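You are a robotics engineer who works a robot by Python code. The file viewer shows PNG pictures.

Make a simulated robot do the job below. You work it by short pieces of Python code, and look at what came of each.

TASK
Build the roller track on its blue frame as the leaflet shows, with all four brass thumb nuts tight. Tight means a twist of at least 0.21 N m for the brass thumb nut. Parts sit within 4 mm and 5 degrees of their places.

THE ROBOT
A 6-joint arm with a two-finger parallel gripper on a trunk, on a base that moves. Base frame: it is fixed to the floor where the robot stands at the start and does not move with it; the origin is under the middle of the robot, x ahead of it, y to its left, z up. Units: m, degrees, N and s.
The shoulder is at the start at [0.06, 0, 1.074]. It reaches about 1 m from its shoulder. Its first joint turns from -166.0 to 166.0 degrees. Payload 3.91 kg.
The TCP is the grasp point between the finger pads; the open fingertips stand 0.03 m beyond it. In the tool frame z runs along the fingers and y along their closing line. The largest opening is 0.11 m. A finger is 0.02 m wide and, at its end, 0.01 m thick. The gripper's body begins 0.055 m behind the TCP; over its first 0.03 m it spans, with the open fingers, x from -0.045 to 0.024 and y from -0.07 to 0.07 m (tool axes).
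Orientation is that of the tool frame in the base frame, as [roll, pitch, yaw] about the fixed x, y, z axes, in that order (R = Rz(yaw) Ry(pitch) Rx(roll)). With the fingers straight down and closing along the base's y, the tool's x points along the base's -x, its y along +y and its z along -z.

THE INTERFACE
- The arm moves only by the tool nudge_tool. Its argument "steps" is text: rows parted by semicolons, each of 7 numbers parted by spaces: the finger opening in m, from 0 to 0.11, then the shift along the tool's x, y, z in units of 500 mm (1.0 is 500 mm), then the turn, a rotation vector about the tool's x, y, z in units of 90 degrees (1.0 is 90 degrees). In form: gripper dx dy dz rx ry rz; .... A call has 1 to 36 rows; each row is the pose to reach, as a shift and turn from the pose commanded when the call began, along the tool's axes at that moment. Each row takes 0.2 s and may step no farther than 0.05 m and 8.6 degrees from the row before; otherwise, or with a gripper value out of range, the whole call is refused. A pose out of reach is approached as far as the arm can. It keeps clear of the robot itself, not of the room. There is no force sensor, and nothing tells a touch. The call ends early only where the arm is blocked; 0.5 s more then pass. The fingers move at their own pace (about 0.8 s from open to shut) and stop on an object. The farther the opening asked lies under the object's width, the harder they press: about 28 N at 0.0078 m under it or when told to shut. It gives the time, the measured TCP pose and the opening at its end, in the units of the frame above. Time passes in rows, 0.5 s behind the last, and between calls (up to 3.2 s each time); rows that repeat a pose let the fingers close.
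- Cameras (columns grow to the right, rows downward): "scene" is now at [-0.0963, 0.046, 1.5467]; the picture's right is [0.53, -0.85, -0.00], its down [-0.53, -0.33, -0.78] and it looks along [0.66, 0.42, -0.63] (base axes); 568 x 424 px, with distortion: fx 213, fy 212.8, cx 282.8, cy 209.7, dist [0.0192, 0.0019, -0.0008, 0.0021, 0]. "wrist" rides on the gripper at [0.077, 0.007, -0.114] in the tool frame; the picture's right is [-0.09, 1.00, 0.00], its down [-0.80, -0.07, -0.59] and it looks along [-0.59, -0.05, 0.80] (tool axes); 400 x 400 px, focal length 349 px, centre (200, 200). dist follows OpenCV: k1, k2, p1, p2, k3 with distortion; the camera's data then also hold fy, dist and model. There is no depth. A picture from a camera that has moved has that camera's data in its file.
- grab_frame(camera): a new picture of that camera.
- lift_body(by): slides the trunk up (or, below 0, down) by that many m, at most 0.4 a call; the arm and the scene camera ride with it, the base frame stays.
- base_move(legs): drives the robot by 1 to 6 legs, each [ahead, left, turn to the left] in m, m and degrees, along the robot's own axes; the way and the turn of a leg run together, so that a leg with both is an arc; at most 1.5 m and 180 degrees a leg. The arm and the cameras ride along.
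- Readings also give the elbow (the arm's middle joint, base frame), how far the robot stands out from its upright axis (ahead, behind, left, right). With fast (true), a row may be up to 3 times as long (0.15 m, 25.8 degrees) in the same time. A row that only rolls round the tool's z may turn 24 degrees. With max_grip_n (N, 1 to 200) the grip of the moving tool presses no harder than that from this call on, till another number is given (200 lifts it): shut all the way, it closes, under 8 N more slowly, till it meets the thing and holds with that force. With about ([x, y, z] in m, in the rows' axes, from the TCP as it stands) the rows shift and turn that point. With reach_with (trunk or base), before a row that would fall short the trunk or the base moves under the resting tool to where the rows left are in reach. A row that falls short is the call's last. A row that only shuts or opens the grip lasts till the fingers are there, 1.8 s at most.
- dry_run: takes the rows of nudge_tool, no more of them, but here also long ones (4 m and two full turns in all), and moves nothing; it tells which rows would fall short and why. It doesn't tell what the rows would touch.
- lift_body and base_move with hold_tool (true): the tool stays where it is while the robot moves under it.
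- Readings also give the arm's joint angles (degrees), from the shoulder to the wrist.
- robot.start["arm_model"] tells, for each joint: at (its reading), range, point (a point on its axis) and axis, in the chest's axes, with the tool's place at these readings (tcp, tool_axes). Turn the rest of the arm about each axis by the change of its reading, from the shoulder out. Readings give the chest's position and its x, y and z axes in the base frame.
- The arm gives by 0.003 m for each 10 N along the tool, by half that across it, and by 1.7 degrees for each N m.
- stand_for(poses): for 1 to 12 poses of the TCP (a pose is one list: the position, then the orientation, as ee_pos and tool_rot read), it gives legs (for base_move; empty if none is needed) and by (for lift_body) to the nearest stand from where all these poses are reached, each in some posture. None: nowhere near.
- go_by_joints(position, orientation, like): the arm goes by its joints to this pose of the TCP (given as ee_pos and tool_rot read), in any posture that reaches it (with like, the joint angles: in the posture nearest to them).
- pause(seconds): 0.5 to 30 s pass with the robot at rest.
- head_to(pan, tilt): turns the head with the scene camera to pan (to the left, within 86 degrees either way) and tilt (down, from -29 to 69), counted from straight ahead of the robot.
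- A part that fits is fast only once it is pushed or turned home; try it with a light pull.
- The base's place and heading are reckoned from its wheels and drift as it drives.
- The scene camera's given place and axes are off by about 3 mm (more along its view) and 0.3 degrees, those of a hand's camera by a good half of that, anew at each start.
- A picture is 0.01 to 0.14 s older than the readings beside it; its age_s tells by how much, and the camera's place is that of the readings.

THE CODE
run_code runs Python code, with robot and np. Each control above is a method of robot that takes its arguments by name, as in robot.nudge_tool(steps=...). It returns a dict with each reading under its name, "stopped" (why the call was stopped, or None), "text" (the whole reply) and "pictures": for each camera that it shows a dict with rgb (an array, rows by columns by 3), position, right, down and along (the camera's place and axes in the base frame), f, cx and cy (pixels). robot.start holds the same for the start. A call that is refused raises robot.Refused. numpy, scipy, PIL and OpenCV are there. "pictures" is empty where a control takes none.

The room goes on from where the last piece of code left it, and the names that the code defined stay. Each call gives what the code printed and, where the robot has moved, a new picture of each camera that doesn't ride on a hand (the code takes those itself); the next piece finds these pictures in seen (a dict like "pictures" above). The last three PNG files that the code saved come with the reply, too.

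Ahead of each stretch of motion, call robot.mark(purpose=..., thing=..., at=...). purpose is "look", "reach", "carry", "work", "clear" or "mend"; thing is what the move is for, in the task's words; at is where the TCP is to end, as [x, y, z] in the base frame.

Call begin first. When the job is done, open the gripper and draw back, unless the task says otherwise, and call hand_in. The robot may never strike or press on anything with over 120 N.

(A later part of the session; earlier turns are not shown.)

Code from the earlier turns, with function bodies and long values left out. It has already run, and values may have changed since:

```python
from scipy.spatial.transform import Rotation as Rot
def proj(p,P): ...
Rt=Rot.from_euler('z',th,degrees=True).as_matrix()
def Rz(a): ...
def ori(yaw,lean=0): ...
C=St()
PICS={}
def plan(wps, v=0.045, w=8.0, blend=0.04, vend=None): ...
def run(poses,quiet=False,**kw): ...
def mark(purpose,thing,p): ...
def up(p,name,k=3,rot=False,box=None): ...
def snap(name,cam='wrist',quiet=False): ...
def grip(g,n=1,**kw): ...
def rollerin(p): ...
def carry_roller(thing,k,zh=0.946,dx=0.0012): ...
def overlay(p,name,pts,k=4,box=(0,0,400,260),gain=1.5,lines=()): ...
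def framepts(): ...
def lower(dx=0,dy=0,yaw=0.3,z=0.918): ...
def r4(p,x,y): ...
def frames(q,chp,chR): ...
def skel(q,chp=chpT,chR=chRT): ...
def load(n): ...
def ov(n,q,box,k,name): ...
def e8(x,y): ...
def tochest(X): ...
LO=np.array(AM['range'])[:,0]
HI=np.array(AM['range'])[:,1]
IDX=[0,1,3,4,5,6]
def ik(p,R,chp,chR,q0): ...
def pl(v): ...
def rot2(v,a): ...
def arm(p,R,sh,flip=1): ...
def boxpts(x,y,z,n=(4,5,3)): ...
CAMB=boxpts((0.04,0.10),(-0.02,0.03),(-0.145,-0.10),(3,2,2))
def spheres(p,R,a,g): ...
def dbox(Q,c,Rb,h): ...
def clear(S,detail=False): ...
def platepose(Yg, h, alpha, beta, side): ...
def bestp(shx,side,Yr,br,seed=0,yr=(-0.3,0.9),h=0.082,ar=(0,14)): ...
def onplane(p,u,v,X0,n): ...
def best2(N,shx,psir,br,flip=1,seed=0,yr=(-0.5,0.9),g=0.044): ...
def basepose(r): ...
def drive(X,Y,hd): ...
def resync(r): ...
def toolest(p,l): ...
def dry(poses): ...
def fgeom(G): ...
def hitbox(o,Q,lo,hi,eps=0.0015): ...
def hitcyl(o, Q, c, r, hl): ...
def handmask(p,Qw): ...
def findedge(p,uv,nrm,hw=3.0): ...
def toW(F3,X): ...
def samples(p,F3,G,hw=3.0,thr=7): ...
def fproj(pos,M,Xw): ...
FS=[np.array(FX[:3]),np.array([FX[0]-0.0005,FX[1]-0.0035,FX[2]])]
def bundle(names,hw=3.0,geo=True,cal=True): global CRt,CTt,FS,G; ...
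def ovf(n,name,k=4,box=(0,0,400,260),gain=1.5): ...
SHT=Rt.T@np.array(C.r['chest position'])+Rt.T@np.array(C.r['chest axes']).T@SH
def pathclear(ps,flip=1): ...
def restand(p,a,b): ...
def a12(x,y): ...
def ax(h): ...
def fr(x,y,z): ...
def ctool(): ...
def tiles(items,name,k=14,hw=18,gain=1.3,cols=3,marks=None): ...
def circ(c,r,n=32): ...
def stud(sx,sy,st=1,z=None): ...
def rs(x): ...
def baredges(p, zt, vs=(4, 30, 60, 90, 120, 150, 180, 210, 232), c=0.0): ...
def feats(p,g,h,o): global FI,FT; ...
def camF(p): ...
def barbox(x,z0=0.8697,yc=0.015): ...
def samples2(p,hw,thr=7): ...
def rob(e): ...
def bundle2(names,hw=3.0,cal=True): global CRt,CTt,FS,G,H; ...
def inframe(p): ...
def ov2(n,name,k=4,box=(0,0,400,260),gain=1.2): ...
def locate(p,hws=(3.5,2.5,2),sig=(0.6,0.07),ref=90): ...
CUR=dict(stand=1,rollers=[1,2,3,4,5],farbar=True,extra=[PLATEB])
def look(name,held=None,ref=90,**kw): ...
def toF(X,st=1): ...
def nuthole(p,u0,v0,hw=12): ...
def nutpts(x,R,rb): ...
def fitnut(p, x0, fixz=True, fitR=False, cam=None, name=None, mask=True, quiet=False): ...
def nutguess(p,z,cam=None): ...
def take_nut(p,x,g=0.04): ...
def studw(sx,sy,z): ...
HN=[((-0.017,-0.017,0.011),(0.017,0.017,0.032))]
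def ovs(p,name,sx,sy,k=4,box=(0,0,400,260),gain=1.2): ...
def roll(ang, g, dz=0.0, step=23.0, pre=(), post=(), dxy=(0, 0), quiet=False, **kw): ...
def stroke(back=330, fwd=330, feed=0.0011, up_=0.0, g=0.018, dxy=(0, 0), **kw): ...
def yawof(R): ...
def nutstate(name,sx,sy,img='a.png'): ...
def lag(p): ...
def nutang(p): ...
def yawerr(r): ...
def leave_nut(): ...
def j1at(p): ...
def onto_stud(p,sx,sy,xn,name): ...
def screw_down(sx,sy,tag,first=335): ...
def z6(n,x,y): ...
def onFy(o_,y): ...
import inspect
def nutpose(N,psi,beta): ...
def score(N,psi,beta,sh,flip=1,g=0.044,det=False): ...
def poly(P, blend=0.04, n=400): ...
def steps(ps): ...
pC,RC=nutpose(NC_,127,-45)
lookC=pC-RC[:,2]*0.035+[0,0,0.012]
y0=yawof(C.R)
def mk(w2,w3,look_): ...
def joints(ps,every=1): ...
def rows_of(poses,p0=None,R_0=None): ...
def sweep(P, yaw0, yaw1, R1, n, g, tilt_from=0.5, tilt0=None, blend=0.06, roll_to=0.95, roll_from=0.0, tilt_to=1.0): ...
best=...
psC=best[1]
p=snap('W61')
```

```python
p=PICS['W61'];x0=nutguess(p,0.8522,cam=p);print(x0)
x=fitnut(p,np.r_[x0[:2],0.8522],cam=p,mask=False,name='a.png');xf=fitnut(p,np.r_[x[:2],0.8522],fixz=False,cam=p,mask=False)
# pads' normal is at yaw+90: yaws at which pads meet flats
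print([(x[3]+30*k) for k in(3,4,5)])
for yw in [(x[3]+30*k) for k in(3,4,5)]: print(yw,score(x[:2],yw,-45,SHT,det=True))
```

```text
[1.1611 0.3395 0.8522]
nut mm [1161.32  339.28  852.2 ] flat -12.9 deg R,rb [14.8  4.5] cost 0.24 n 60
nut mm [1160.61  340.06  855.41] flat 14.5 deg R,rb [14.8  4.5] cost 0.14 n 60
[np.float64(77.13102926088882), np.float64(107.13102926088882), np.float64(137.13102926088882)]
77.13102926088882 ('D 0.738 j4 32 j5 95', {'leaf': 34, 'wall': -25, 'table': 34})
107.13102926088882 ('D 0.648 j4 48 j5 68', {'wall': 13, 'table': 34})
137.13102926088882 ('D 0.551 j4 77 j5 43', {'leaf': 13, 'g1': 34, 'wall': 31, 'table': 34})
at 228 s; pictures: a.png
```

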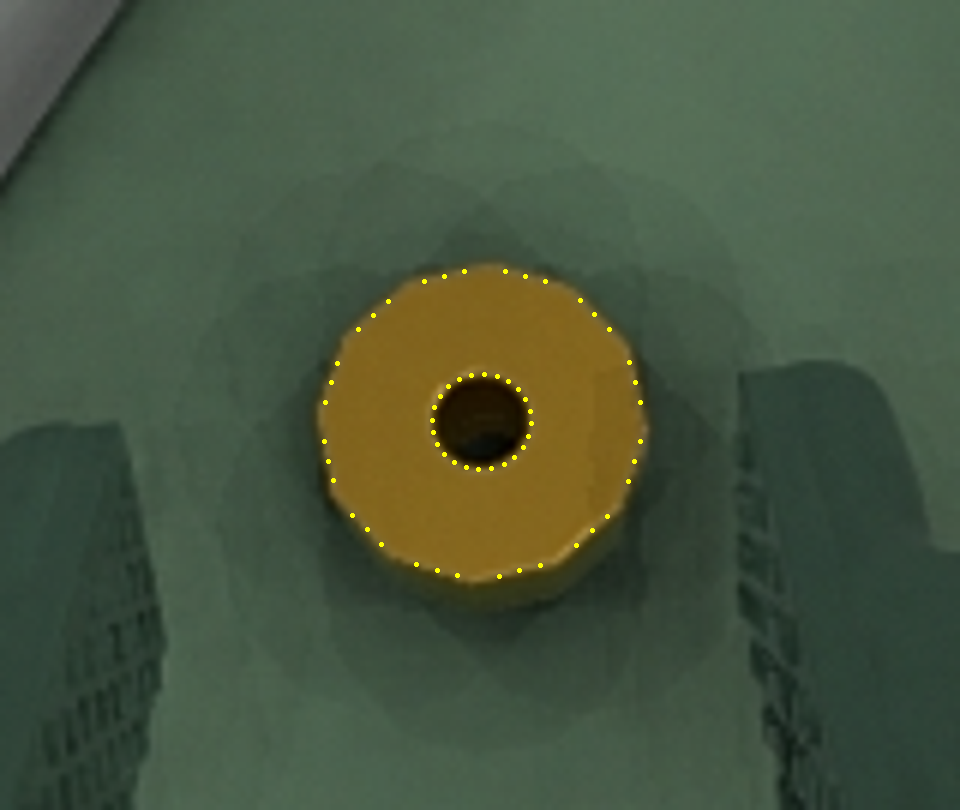

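```python
N=x[:2].copy();pg,Rg=nutpose(N,127,-45);pg=pg-(p['tool'][0]-C.p)*[1,1,0.7]+[0,0,0.0003];print(pg)
ps=plan([(pg-Rg[:,2]*0.006+[0,0,0.008],Rg,0.042,0.014),(pg,Rg,0.04,0.008)],blend=0.008);steps(ps);pathclear(ps)
mark('reach','brass thumb nut',pg);run(ps)
p=snap('W62');xa=fitnut(p,np.r_[N,0.8522],cam=p,mask=False)
d=p['tool'][1].T@(xa[:3]-p['tool'][0]);print('nut top in tool',d*1000,'tool',p['tool'][0]);assert abs(d[1])<0.002
grip(0.018);p=snap('W63');xb=fitnut(p,np.r_[N,0.8522],cam=p,mask=False,name='a.png');print('nut top in tool',p['tool'][1].T@(xb[:3]-p['tool'][0])*1000)
up(p,'b.png',2)
```

```text
[1.1531 0.3481 0.8647]
[(7, 0.0, 'r'), (13, 0.0, 'r'), (12, 0.0, 'r'), (8, 0.0, 'r'), (4, 0.0, 'r')]
[('wall', 40), ('wall', 36), ('wall', 33), ('wall', 32), ('wall', 31)]
t 229.5 stop None cmd [1.1531 0.3481 0.8647] err mm [ 0.6835  1.9972 -1.5921] deg [0.03 0.29 0.02] w 0.0404 J [-28.5, 72.4, 0.0, 72.5, -64.8, 50.5, -47.7] chz 1.1216
W62 tool-cmd mm [ 0.4136  0.7187 -1.0312] deg [0.05 0.24 0.05] | parts [array([ 0.7,  2. , -1.6]), array([-0.4, -0.1, -1. ]), array([ 0.9,  0.2, -0.6])]
nut mm [1161.71  339.19  852.2 ] flat -12.7 deg R,rb [14.8  4.5] cost 0.27 n 60
nut top in tool [ 0.8374 -0.7705 16.9845] tool [1.1535 0.3488 0.8637]
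t 230.3 stop None cmd [1.1531 0.3481 0.8647] err mm [ 0.6326  2.3542 -1.3921] deg [-0.09  0.29  0.05] w 0.0291 J [-28.5, 72.4, 0.0, 72.4, -64.7, 50.6, -47.8] chz 1.1216
W63 tool-cmd mm [ 0.9657  1.1424 -1.1944] deg [-0.05  0.23  0.09] | parts [array([ 0.6,  2.4, -1.4]), array([-0. , -0.1, -0.5]), array([ 2.3,  1.2, -1.7])]
nut mm [1161.97  339.14  852.2 ] flat -14.4 deg R,rb [14.8  4.5] cost 0.25 n 58
nut top in tool [ 1.0719 -0.2476 17.0161]
at 230 s; pictures: scene, a.png, b.png
```

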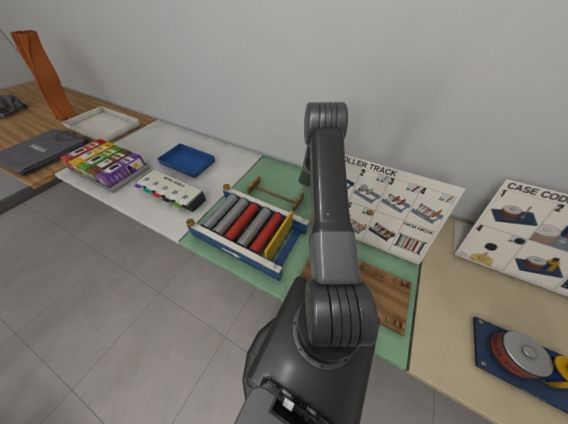

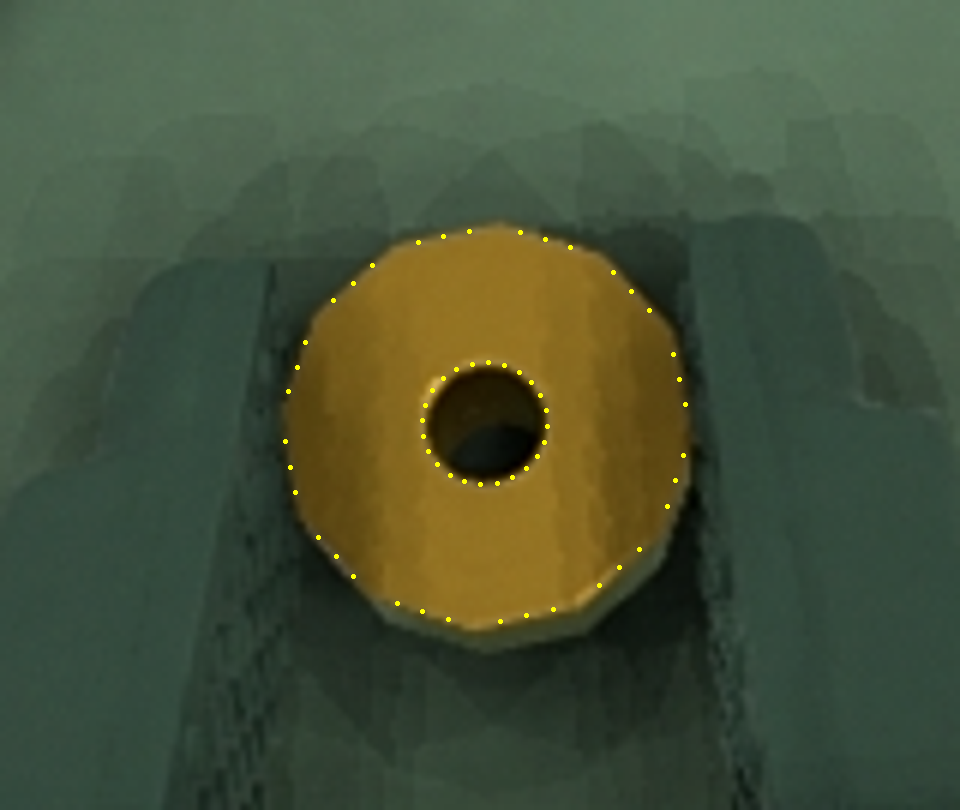

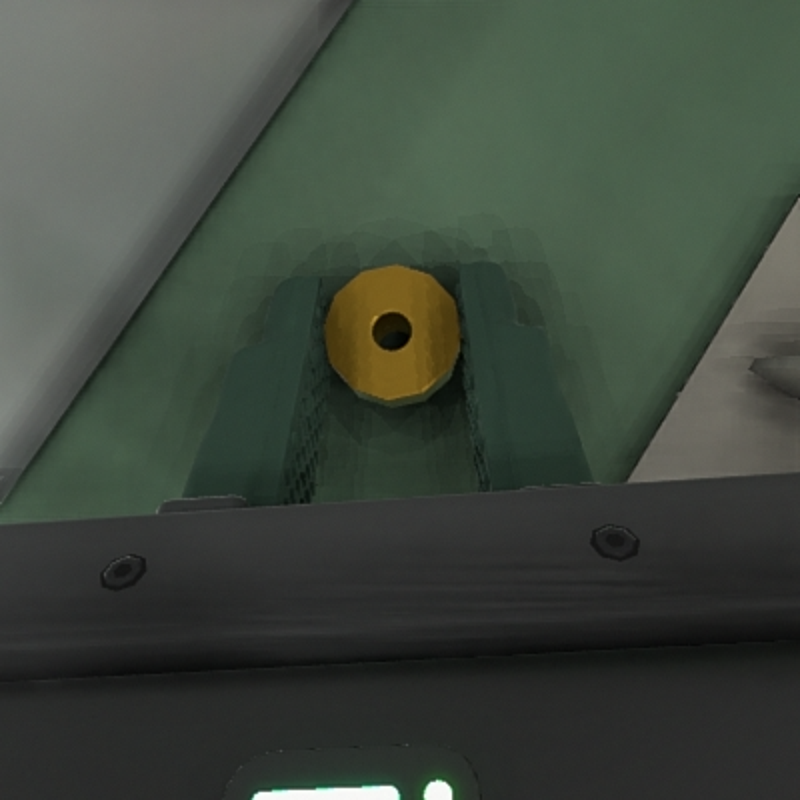

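```python
p=PICS['W63'];NT=p['tool'][1].T@(xb[:3]-p['tool'][0]);NU=p['tool'][1].T@np.array([0,0,1.]);print(NT,NU)
def handcloud(g):
    P=[[x,sg*(g/2+t),z] for sg in(1,-1) for z in np.linspace(-0.055,0.026,18) for x in np.linspace(-.01,.01,5) for t in(0,0.0145 if z<0.012 else 0.01)]
    P+=[[x,y,z] for x in np.linspace(-0.045,0.03,8) for y in np.linspace(-0.059,0.059,13) for z in(-0.055,-0.085,-0.115)]
    return np.vstack([P,CAMB])
def platebox():
    F3=FS[CUR['stand']];return (toW(F3,np.array([0,-0.1425,0.92])),Rz(F3[2]),np.array([0.1,0.0045,0.046]))
def plateclear(p,R,g): return dbox(handcloud(g)@R.T+p,*platebox()).min()
S3=studw(1,-1,0.9346);print(S3, platebox())
r=C.r;chp_=Rt.T@np.array(r['chest position']);chR_=Rt.T@np.array(r['chest axes']).T
for dr in(-1,1):
  q=np.array(r['joint angles'])
  for yw in range(127,127+dr*260,dr*10):
    R=ori(yw,-45);pp=S3-R@NT;q,e=ik(pp,R,chp_,chR_,q);a=arm(pp,R,SHT);d=clear(spheres(pp,R,a,0.038),True)
    print(yw,q[IDX].round(0),'%.3f'%e,'plate %.0f'%(plateclear(pp,R,0.038)*1000),{k:round(float(v)*1000) for k,v in d.items() if v<0.06 and k!='frame'})
    if e>0.05: break
print(LO,HI)
```

```text
[ 0.0011 -0.0002  0.017 ] [ 0.7059  0.0036 -0.7083]
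[0.8432 0.4005 0.9346] (array([0.7329, 0.442 , 0.92  ]), array([[ 1.    , -0.0094,  0.    ],
       [ 0.0094,  1.    ,  0.    ],
       [ 0.    ,  0.    ,  1.    ]]), array([0.1   , 0.0045, 0.046 ]))
127 [-61.  50. 113. -53.  53. -19.] 0.000 plate -4 {}
117 [-60.  51. 108. -44.  59. -20.] 0.000 plate -3 {}
107 [-59.  52. 103. -36.  64. -20.] 0.000 plate 0 {}
97 [-57.  54.  98. -29.  69. -19.] 0.000 plate -2 {}
87 [-54.  55.  94. -23.  73. -17.] 0.000 plate -4 {}
77 [-52.  56.  90. -18.  77. -14.] 0.000 plate -4 {}
67 [-49.  56.  87. -12.  81. -10.] 0.000 plate -4 {}
57 [-46.  57.  84.  -7.  84.  -6.] 0.000 plate -3 {}
47 [-43.  57.  82.  -2.  86.  -2.] 0.000 plate 0 {'leaf': 49}
37 [-40.  58.  80.   3.  87.   3.] 0.000 plate 3 {'leaf': 34}
27 [-37.  57.  80.   8.  87.   7.] 0.000 plate 5 {'leaf': 25}
17 [-34.  57.  80.  13.  87.  12.] 0.000 plate 6 {'leaf': 15}
7 [-32.  56.  80.  18.  86.  17.] 0.000 plate 6 {'leaf': 18, 'g1': 54}
-3 [-29.  56.  81.  22.  84.  21.] 0.000 plate 8 {'leaf': 2, 'g1': 38}
-13 [-26.  55.  83.  27.  81.  26.] 0.000 plate 8 {'leaf': 4, 'g1': 18}
-23 [-23.  53.  86.  32.  77.  29.] 0.000 plate 12 {'leaf': 12, 'g1': 0}
-33 [-21.  52.  88.  37.  74.  33.] 0.000 plate 17 {'leaf': 15, 'g1': 10}
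-43 [-19.  51.  92.  42.  69.  35.] 0.000 plate 21 {'leaf': 19, 'g1': 2}
-53 [-17.  49.  95.  48.  64.  38.] 0.000 plate 24 {'leaf': 27, 'g1': -1}
-63 [-15.  48.  99.  54.  59.  39.] 0.000 plate 28 {'leaf': 34, 'g1': 5}
-73 [-13.  46. 102.  61.  54.  40.] 0.000 plate 31 {'leaf': 42, 'g1': 0}
-83 [-12.  45. 106.  69.  49.  39.] 0.000 plate 28 {'leaf': 53, 'g1': 11}
-93 [-11.  44. 110.  78.  44.  37.] 0.000 plate 24 {'g1': 29}
-103 [-10.  44. 114.  89.  40.  33.] 0.000 plate 19 {'g1': 46}
-113 [-10.  43. 118. 103.  37.  26.] 0.000 plate 15 {'g1': 57}
-123 [-10.  44. 122. 120.  37.  17.] 0.000 plate 12 {}
127 [-61.  50. 113. -53.  53. -19.] 0.000 plate -4 {}
137 [-60.  49. 119. -65.  49. -16.] 0.000 plate -4 {}
147 [-58.  48. 124. -80.  46. -11.] 0.000 plate -4 {}
157 [-55.  47. 128. -98.  44.  -6.] 0.000 plate -4 {}
167 [ -49.   47.  132. -116.   45.   -1.] 0.000 plate -4 {}
177 [ -42.   47.  134. -135.   46.    1.] 0.000 plate -3 {}
187 [ -35.   47.  135. -153.   47.    2.] 0.000 plate -2 {}
197 [ -30.   47.  135. -164.   48.   -1.] 0.044 plate 2 {}
207 [ -30.   47.  135. -164.   46.   -9.] 0.168 plate 7 {}
[-164.  -84.    0.    2. -164. -115. -172.] [164. 118.   0. 152. 164. 115. 172.]
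at 230 s; pictures: none, as the robot has not moved
```

```python
def platebox():
    F3=FS[CUR['stand']];return (toW(F3,np.array([0,-0.141,0.92])),Rz(F3[2]),np.array([0.1,0.004,0.046]))
R3=ori(31,-45);p3=S3-R3@NT;look3=p3+[0,0,0.028]+0.024*np.array([np.cos(np.radians(31)),np.sin(np.radians(31)),0]);print(p3,look3)
def carryC(w1,w2,n=16,a=0.12,b=0.92):
    f,L=poly([C.p,C.p+[-0.002,0.003,0.025],w1,w2,look3],0.06)
    def ease(a,b,ramp=2.0):
        t=np.arange(n)+0.5;v=np.clip(np.minimum(t-a*n,b*n-t)/ramp,0,1);return np.cumsum(v)/v.sum()
    return [(f(L*s),ori(127+(31-127)*u,-45),0.018) for s,u in zip(ease(0,1,3),ease(a,b,1.5))]
best=None
for w1 in([1.11,0.44,0.95],[1.12,0.46,0.94],[1.10,0.47,0.96]):
  for w2 in([0.95,0.49,0.99],[0.93,0.47,0.99],[0.97,0.47,0.98]):
    ps=carryC(w1,w2,18,0.1,0.95);c=[clear(spheres(p,R,arm(p,R,SHT),0.03),True) for p,R,g in ps];c=[min(v for k,v in d.items() if k!='frame') for d in c];print(w1,w2,np.round(np.array(c)*1000))
    sc=min(c)+0.1*np.mean(c)
    if best is None or sc>best[0]: best=(sc,ps)
ps=best[1];steps(ps);pathclear(ps);print([round(plateclear(p,R,0.03)*1000) for p,R,g in ps]);joints(ps,3)
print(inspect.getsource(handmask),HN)
```

```text
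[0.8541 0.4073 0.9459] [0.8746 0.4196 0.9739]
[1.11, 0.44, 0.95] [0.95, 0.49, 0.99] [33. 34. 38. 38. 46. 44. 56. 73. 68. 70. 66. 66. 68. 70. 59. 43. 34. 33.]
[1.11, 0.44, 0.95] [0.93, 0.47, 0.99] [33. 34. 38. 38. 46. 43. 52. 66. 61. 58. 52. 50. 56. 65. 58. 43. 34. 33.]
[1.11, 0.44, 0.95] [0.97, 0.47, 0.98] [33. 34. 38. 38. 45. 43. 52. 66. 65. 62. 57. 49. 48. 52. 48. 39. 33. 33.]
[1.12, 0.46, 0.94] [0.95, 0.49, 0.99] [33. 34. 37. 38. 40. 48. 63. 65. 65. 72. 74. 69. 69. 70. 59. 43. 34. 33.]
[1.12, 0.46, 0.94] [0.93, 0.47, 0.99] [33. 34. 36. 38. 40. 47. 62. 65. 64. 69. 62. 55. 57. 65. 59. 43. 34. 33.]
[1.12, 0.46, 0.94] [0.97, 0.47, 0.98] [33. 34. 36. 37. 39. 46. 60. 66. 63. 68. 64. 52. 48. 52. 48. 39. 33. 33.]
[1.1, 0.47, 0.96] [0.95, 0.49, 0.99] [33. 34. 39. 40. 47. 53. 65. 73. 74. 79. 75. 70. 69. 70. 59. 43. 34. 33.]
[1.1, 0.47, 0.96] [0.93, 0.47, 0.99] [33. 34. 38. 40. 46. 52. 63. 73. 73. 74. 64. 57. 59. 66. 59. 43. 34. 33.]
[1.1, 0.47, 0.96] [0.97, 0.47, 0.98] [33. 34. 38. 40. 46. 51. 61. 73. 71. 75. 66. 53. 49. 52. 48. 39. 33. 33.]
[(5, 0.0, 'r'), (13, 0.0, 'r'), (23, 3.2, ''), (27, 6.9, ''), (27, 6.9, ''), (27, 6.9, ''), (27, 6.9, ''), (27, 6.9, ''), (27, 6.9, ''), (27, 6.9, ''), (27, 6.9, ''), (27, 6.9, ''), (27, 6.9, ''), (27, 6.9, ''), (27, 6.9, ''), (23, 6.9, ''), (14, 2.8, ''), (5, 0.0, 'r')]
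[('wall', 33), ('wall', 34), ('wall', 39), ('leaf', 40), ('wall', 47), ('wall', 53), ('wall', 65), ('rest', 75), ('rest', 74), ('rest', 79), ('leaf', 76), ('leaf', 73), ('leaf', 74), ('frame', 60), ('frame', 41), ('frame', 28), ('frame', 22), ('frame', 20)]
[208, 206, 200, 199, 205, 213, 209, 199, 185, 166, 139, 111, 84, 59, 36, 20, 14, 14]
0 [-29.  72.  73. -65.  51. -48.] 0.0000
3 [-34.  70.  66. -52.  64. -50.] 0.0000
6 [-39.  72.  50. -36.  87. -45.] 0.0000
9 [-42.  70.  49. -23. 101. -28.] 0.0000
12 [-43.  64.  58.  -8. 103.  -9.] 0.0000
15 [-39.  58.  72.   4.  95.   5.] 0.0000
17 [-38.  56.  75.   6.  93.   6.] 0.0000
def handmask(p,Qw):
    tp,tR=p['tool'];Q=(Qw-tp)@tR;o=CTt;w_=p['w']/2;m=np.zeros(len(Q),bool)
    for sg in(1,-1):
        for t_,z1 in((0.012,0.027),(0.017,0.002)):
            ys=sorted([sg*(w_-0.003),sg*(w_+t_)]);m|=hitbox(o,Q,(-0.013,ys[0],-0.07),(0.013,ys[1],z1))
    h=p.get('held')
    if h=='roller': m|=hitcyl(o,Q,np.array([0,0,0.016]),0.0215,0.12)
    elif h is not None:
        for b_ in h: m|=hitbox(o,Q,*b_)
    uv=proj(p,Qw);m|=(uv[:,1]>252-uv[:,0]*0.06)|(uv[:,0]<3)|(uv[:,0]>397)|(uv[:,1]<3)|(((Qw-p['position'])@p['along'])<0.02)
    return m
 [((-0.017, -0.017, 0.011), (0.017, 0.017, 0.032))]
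at 230 s; pictures: none, as the robot has not moved
```

```python
HL=[((-0.024,-0.017,0.005),(0.014,0.017,0.04))]
def look(name,held=None,ref=90,**kw):
    p=snap(name);p.update(CUR);p.update(held=held,tool0=p['tool']);locate(p,ref=ref,**kw);return p
def heldnut(p,name=None):
    # top centre of the nut held level in the leaning hand, in tool axes
    tp,tR=p['tool'];c=tp+tR@NT;x=fitnut(p,c,cam=p,mask=False,name=name,quiet=True);return tR.T@(x[:3]-tp)
dry(ps);mark('carry','brass thumb nut',p3);run(ps)
p=look('W64',HL,31);print('nut in tool',heldnut(p)*1000);ovs(p,'a.png',1,-1,3,(0,0,400,260),1.3)
tp,tR=p['tool'];print('stud-nut',(studw(1,-1,0.928)-(tp+tR@NT))*1000, 'nut axis',tR@NU)
```

```text
every row is in reach
t 234.3 stop None cmd [0.8746 0.4196 0.9739] err mm [-0.4812  1.1547  0.4257] deg [-0.1   0.17  0.03] w 0.029 J [-38.3, 56.4, 0.0, 75.3, 5.5, 93.0, 5.8] chz 1.1216
W64 tool-cmd mm [-0.5352  0.5013 -0.0788] deg [-0.09  0.04  0.09] | parts [array([-0.5,  1.2,  0.4]), array([-0.9, -0.3,  0.5]), array([-0.2,  0.7, -1.2])]
locate n 53 shift [-0.02  0.9  -0.18  0.04 -0.01 -0.01] sd [0.18 0.19 0.4  0.07 0.07 0.06] in frame mm [ 140.94 -164.84  973.62] rot [-23.07  38.7   -0.45]
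nut in tool [ 1.0819 -0.1559 17.0262]
stud-nut [-20.0159 -13.7326 -34.3547] nut axis [0.0003 0.0049 1.    ]
at 234 s; pictures: scene, a.png
```

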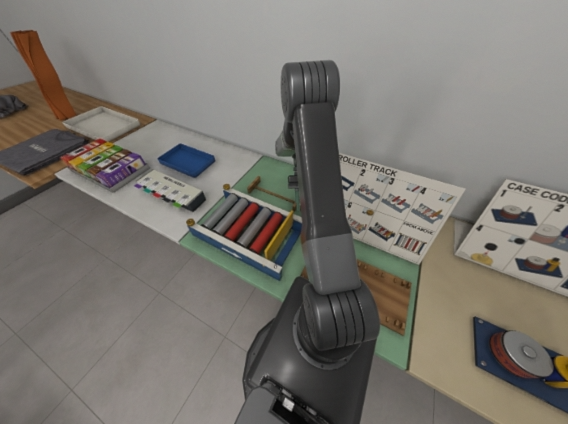

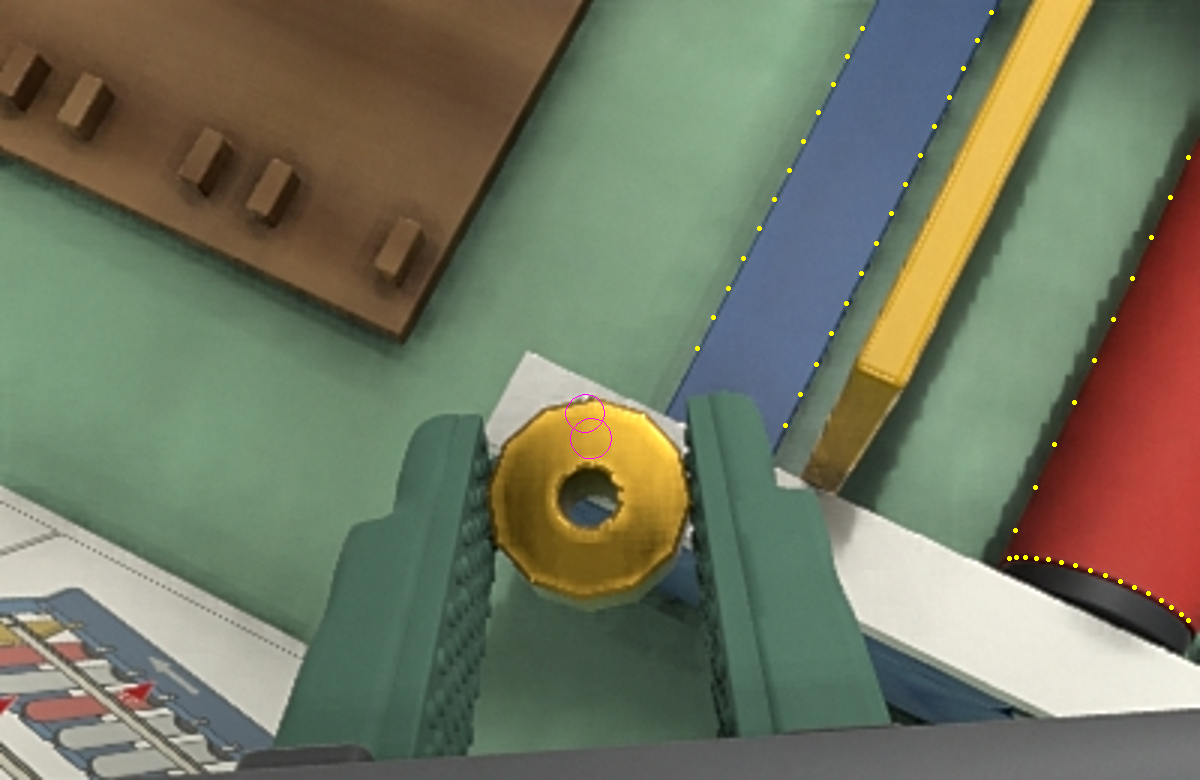

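```python
def nutw(p): return p['tool'][0]+p['tool'][1]@NT
def boreview(p,name,sx,sy):
    F3=FS[p['stand']];c=lambda z:toW(F3,np.array([sx*0.1099,sy*0.1851,z]));n=nutw(p);uv=proj(p,n)[0].astype(int)
    overlay(p,name,[],14,(uv[0]-40,uv[1]-35,uv[0]+40,uv[1]+35),1.5,[circ(c(0.928),0.0035),circ(n-[0,0,0.016],0.0045),circ(n,0.0045)])
NT=(NT+heldnut(p))/2
d=studw(1,-1,0.947)-nutw(p);t=C.p+d
run(plan([(t+[0.001,0.0006,0.005],C.R,0.018,0.014),(t,C.R,0.018,0.005)],blend=0.005))
p=look('W65',HL,31);print('nut in tool',heldnut(p)*1000,'stud-nut',(studw(1,-1,0.928)-nutw(p))*1000);boreview(p,'a.png',1,-1);ovs(p,'b.png',1,-1,3,(0,0,400,260),1.3)
```

```text
t 235.4 stop None cmd [0.8547 0.4059 0.9585] err mm [-0.1644  1.3871 -2.0196] deg [-0.05  0.09  0.23] w 0.029 J [-38.5, 56.2, 0.0, 80.0, 5.6, 88.5, 5.5] chz 1.1216
W65 tool-cmd mm [-0.2693  0.6075 -0.769 ] deg [-0.06  0.04  0.15] | parts [array([-0.2,  1.4, -2. ]), array([-0.4, -0. , -0.3]), array([-0.2,  0.5,  0.1])]
locate n 38 shift [ 0.32  0.81  0.11  0.02  0.   -0.02] sd [0.19 0.19 0.41 0.07 0.07 0.06] in frame mm [ 121.43 -178.4   957.86] rot [-23.07  38.7   -0.39]
nut in tool [ 1.0294 -0.1484 16.9737] stud-nut [ -0.6124  -0.0147 -18.5987]
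at 235 s; pictures: scene, a.png, b.png
```

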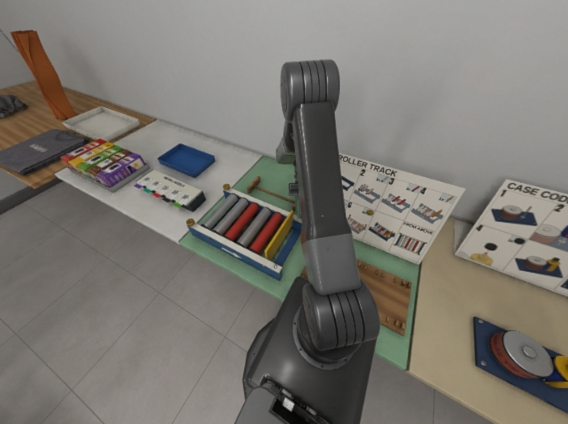

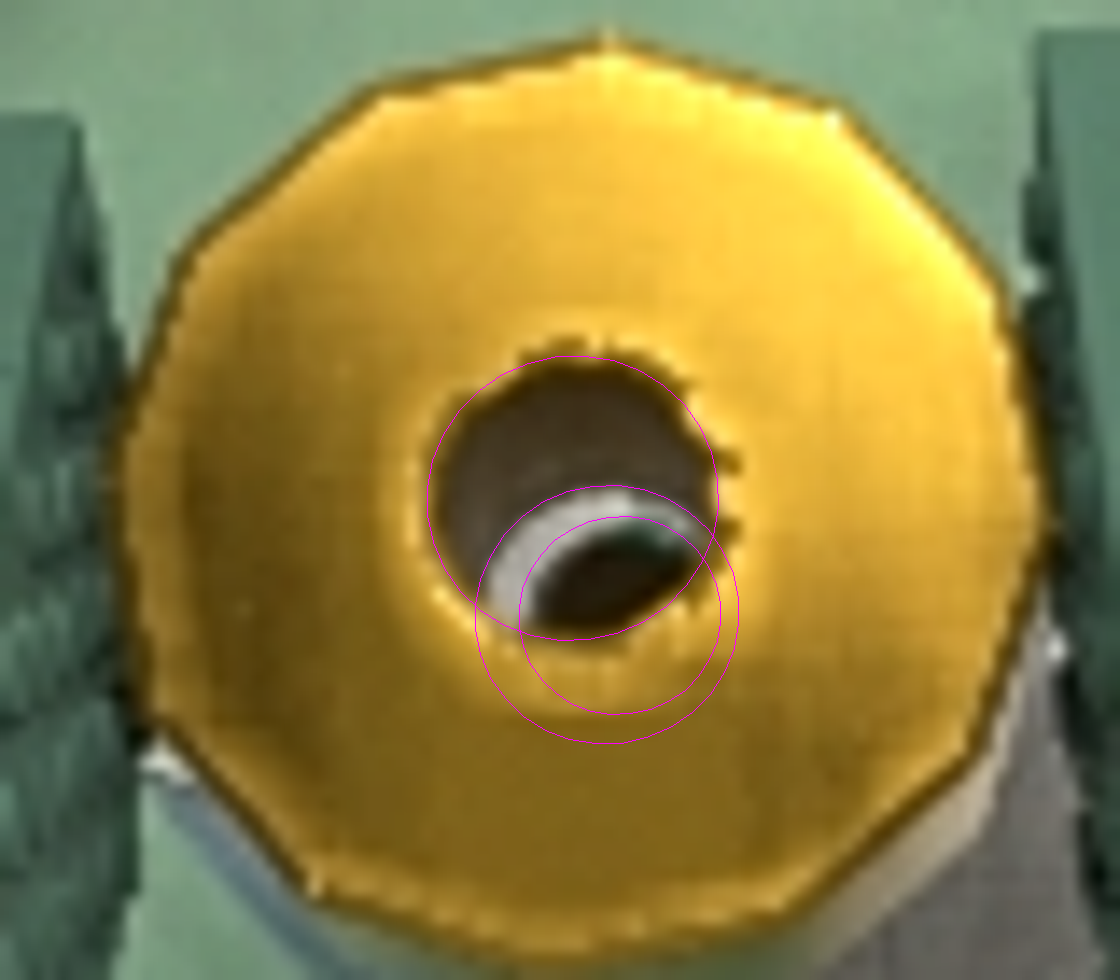

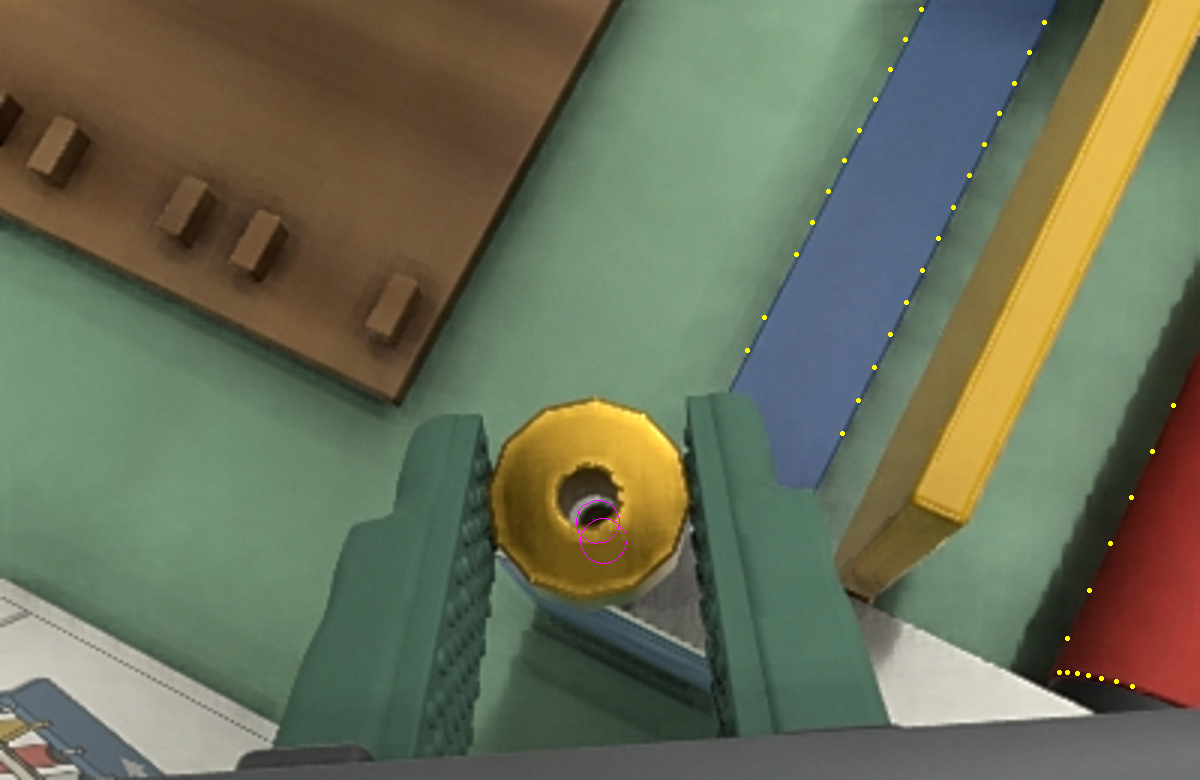

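```python
ez=nutw(p)[2]-C.p[2]+0.0002;xy=C.p[:2]+[-0.0004,0.0002]
mark('carry','brass thumb nut',np.r_[xy,0.9346-ez])
run([(np.r_[xy,z-ez],C.R,0.018) for z in(0.9455,0.9435,0.941,0.938,0.9355,0.934)])
p=look('W66',HL,31);print('nut in tool',heldnut(p)*1000,'stud-nut',(studw(1,-1,0.928)-nutw(p))*1000);boreview(p,'a.png',1,-1)
```

```text
t 236.7 stop None cmd [0.8543 0.4061 0.9457] err mm [ 0.1532  0.7831 -0.2209] deg [ 0.11 -0.05  0.16] w 0.029 J [-38.5, 57.5, 0.0, 79.9, 5.7, 87.3, 5.3] chz 1.1215
W66 tool-cmd mm [0.2819 0.934  0.0616] deg [0.05 0.01 0.12] | parts [array([ 0.2,  0.8, -0.2]), array([-0.8,  0.9,  0.4]), array([1.5, 1.1, 0. ])]
locate n 36 shift [-0.09  0.83  0.11  0.02  0.   -0.02] sd [0.17 0.17 0.39 0.07 0.07 0.06] in frame mm [ 121.18 -177.85  945.89] rot [-22.96  38.67  -0.39]
nut in tool [ 1.2279 -0.0665 17.1724] stud-nut [-0.358  -0.5883 -6.6086]
at 237 s; pictures: scene, a.png
```

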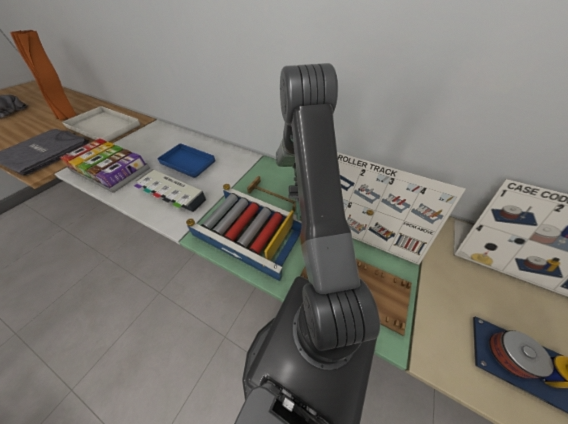

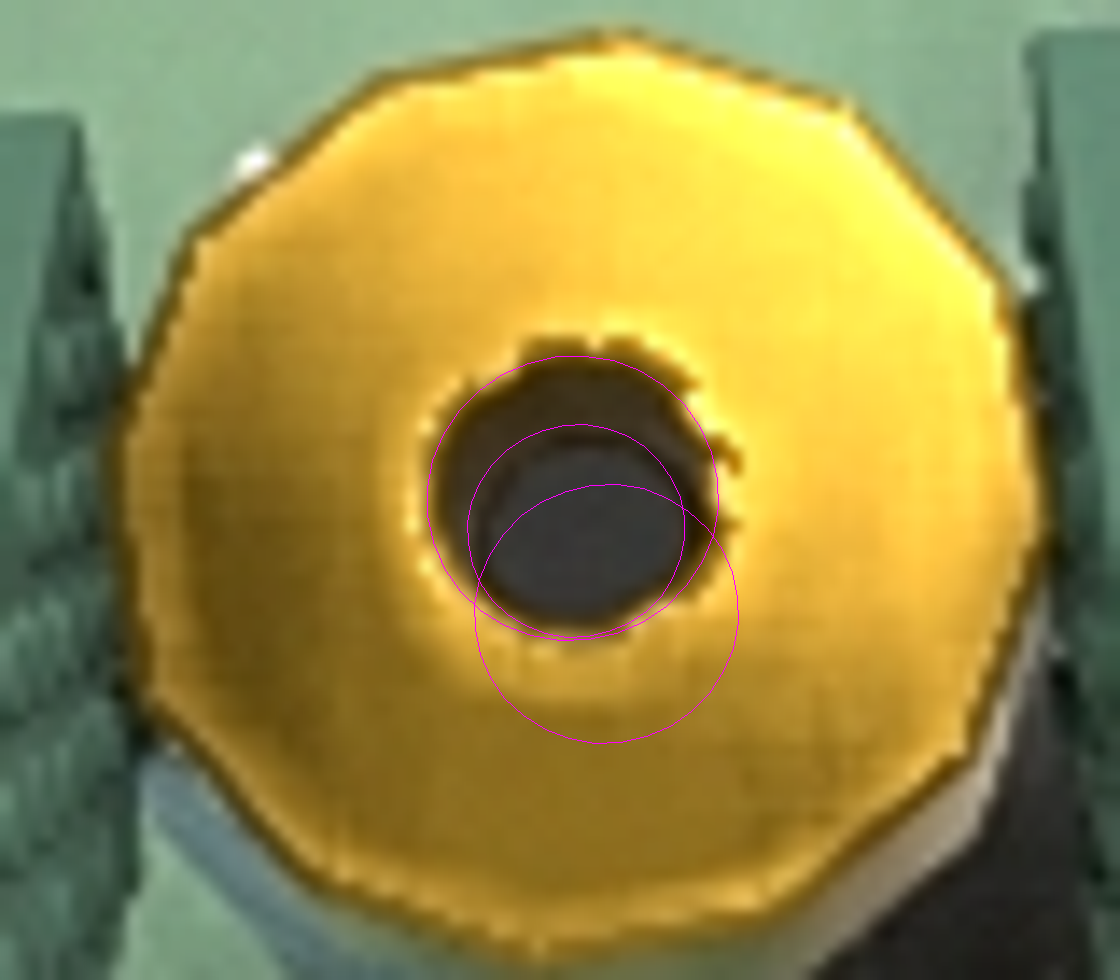

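```python
def erect(p,sx,sy,g=0.038):
    e=p['tool'][0]-C.p;s_=studw(sx,sy,0.9346)-e;y=yawof(ori(YP,0));ps=[(C.p.copy(),C.R.copy(),g)]
    for u in np.cumsum([.5,1,1,1,1,1,.5])/6:
        R=ori(YP,-45*(1-u));ps.append((s_-R@(NT*(1-u)+u*np.array([0,0,0.013])),R,g))
    ys=j1at(s_)+167;back=(ys-YP)%360;n=int(np.ceil(back/23.6));sp=np.r_[.5,np.ones(n-1),.5]
    for u in np.cumsum(sp)/sp.sum(): ps.append((ps[-1][0],ori(YP+back*u),g))
    return ps
YP=31;ps=erect(p,1,-1);steps(ps);pathclear(ps);print([round(plateclear(a+(p['tool'][0]-C.p),R,g)*1000) for a,R,g in ps]);joints(ps,4);dry(ps)
mark('reach','brass thumb nut',ps[-1][0]);run(ps)
p=look('W67',HN,yawof(C.R)-FS[1][2]);print('stud-tcp',(studw(1,-1,0.9346)-p['tool'][0])*1000);x=fitnut(p,np.r_[0,0,0.013],mask=False);ovs(p,'a.png',1,-1,3,(0,0,400,260),1.3)
```

```text
[(0, 0.0, 'r'), (2, 3.7, ''), (2, 7.5, ''), (2, 7.5, ''), (2, 7.5, ''), (2, 7.5, ''), (2, 7.5, ''), (1, 3.8, ''), (0, 11.1, 'r'), (0, 22.3, 'r'), (0, 22.3, 'r'), (0, 22.3, 'r'), (0, 22.3, 'r'), (0, 22.3, 'r'), (0, 22.3, 'r'), (0, 22.3, 'r'), (0, 11.1, 'r')]
[('frame', -8), ('frame', -8), ('frame', -8), ('frame', -8), ('frame', -8), ('frame', -7), ('frame', -7), ('frame', -7), ('frame', -7), ('frame', -7), ('frame', -7), ('frame', -7), ('frame', -7), ('frame', -6), ('frame', -7), ('frame', -7), ('frame', -7)]
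[6, 6, 6, 6, 6, 6, 6, 6, 8, 16, 28, 35, 27, 17, 6, 8, 6]
0 [-38.  58.  80.   6.  87.   5.] 0.0000
4 [-40.  45.  97.   4.  57.   7.] 0.0000
8 [-42.  39. 109.   0.  31.  -0.] 0.0000
12 [-42.  39. 109.   0.  31. -89.] 0.0000
16 [ -42.   39.  109.    0.   31. -167.] 0.0000
every row is in reach
t 240.8 stop None cmd [0.843  0.3987 0.9474] err mm [ 0.7196  0.4867 -0.4313] deg [0.09 0.05 0.38] w 0.0378 J [-41.6, 39.3, 0.0, 109.5, 0.2, 31.0, -167.7] chz 1.1217
W67 tool-cmd mm [ 0.6555  0.5511 -1.0685] deg [0.15 0.03 0.38] | parts [array([ 0.7,  0.5, -0.4]), array([-0.7,  1.1, -0.3]), array([ 2. ,  0.1, -2.5])]
locate n 24 shift [-0.43 -0.06  0.13 -0.    0.02  0.  ] sd [0.18 0.16 0.36 0.07 0.07 0.06] in frame mm [ 109.92 -186.37  946.5 ] rot [0.14 0.04 0.38]
stud-tcp [ -0.0346   1.2733 -11.897 ]
nut mm [ 0.29 -1.72 13.  ] flat -5.5 deg R,rb [14.8  4.5] cost 0.19 n 60
at 241 s; pictures: scene, a.png
```

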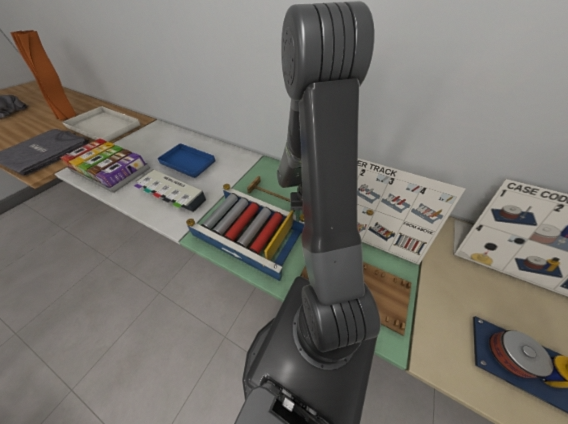

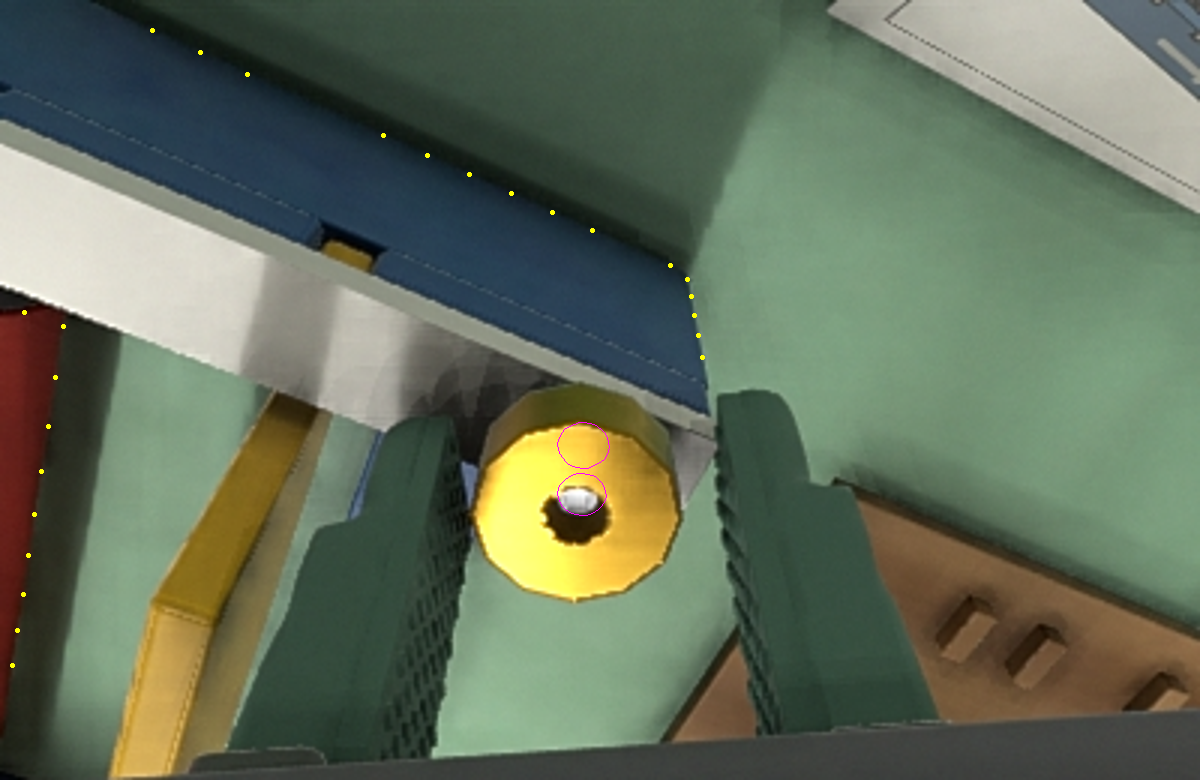

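```python
mark('work','brass thumb nut',studw(1,-1,0.943))
t=C.p+[-0.0001,0.0013,0.0008]
run([(t,C.R,0.038),(t,C.R,0.018),(t-[0,0,0.002],C.R,0.018)])
roll(335,0.018,dz=0.0008);z=nutstate('N3_1',1,-1,'a.png');print('lag %.2f'%lag(PICS['N3_1']))
```

```text
t 242.0 stop None cmd [0.8429 0.4    0.9462] err mm [0.7886 0.9753 1.1687] deg [ 0.14 -0.04  0.18] w 0.0291 J [-41.9, 39.2, 0.0, 109.3, 0.2, 31.3, -167.2] chz 1.1218
t 245.6 stop None cmd [0.8429 0.4    0.9454] err mm [-0.      0.0223  1.4687] deg [-0.   -0.    0.18] w 0.029 J [-41.9, 39.4, 0.0, 109.2, 0.1, 31.3, 167.8]
N3_1 tool-cmd mm [0.195  0.7023 1.5142] deg [ 0.05 -0.02  0.21] | parts [array([-0. ,  0. ,  1.5]), array([-0.7,  2.4,  2. ]), array([ 1.3, -0.4,  1.1])]
locate n 29 shift [ 0.24  0.31 -0.12 -0.02  0.03  0.01] sd [0.17 0.14 0.39 0.07 0.06 0.06] in frame mm [ 110.05 -184.56  946.83] rot [0.03 0.01 0.23]
   nut top z 932.83 (seated 928.9), flat in tool -8.6, lateral -0.26
lag 0.21
at 246 s; pictures: scene, a.png
```

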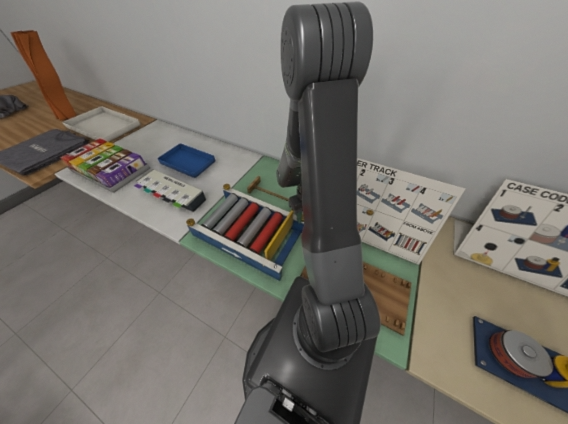

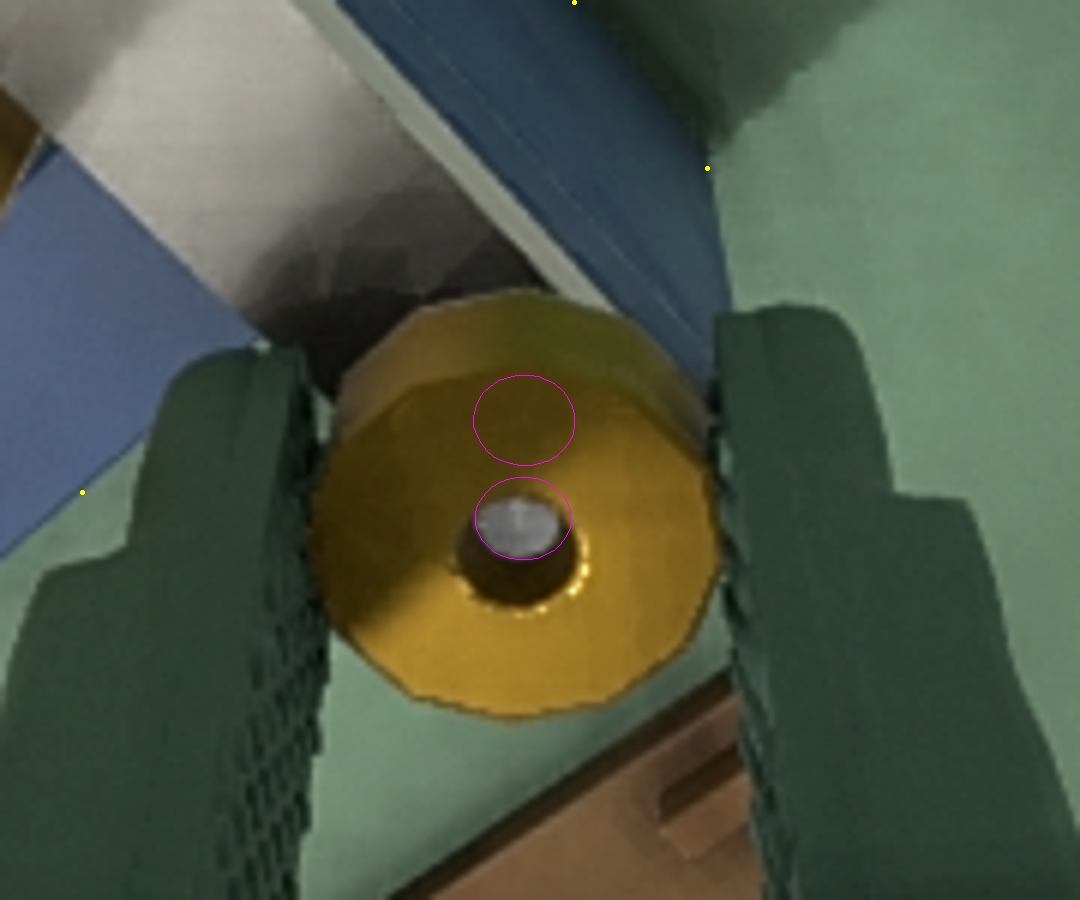

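```python
for k in(2,3):
    stroke(335,335,feed=0.00115,up_=0.0005 if k==2 else 0);z=nutstate('N3_%d'%k,1,-1,'ab'[k-2]+'.png');l=lag(PICS['N3_%d'%k]);print('lag %.2f'%l)
    if l>0.55: break
```

```text
t 254.5 stop None cmd [0.8429 0.4    0.9448] err mm [ 0.3652  2.1756 -0.6813] deg [ 0.08 -0.06 -0.22] w 0.027 J [-41.9, 39.8, 0.0, 109.3, 0.0, 30.7, 168.4]
N3_2 tool-cmd mm [ 0.4571  1.578  -0.3723] deg [ 0.08 -0.08 -0.22] | parts [array([ 0.4,  2.2, -0.7]), array([-0.3,  2.4, -0.3]), array([ 1.3,  0.1, -0.1])]
locate n 26 shift [ 0.35  0.03 -0.22 -0.01  0.01  0.01] sd [0.17 0.16 0.41 0.07 0.06 0.06] in frame mm [ 110.43 -183.96  944.19] rot [ 0.06 -0.06 -0.22]
   nut top z 931.36 (seated 928.9), flat in tool 4.9, lateral -0.27
lag -0.22
t 263.1 stop None cmd [0.8429 0.4    0.9436] err mm [ 0.3807  1.2813 -1.1313] deg [ 0.06  0.08 -0.12] w 0.029 J [-41.9, 39.9, 0.0, 109.3, 0.2, 30.8, 168.0]
N3_3 tool-cmd mm [ 0.0085  0.8702 -0.4951] deg [ 0.09  0.09 -0.11] | parts [array([ 0.4,  1.3, -1.1]), array([-1.1,  1.7,  0.1]), array([ 0.8, -0.4, -0.4])]
locate n 24 shift [ 0.16 -0.18 -0.03 -0.03  0.03  0.01] sd [0.17 0.15 0.41 0.07 0.06 0.06] in frame mm [ 109.78 -184.88  943.11] rot [ 0.06  0.12 -0.1 ]
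   nut top z 930.38 (seated 928.9), flat in tool -8.1, lateral -0.60
lag -0.11
at 263 s; pictures: scene, a.png, b.png
```

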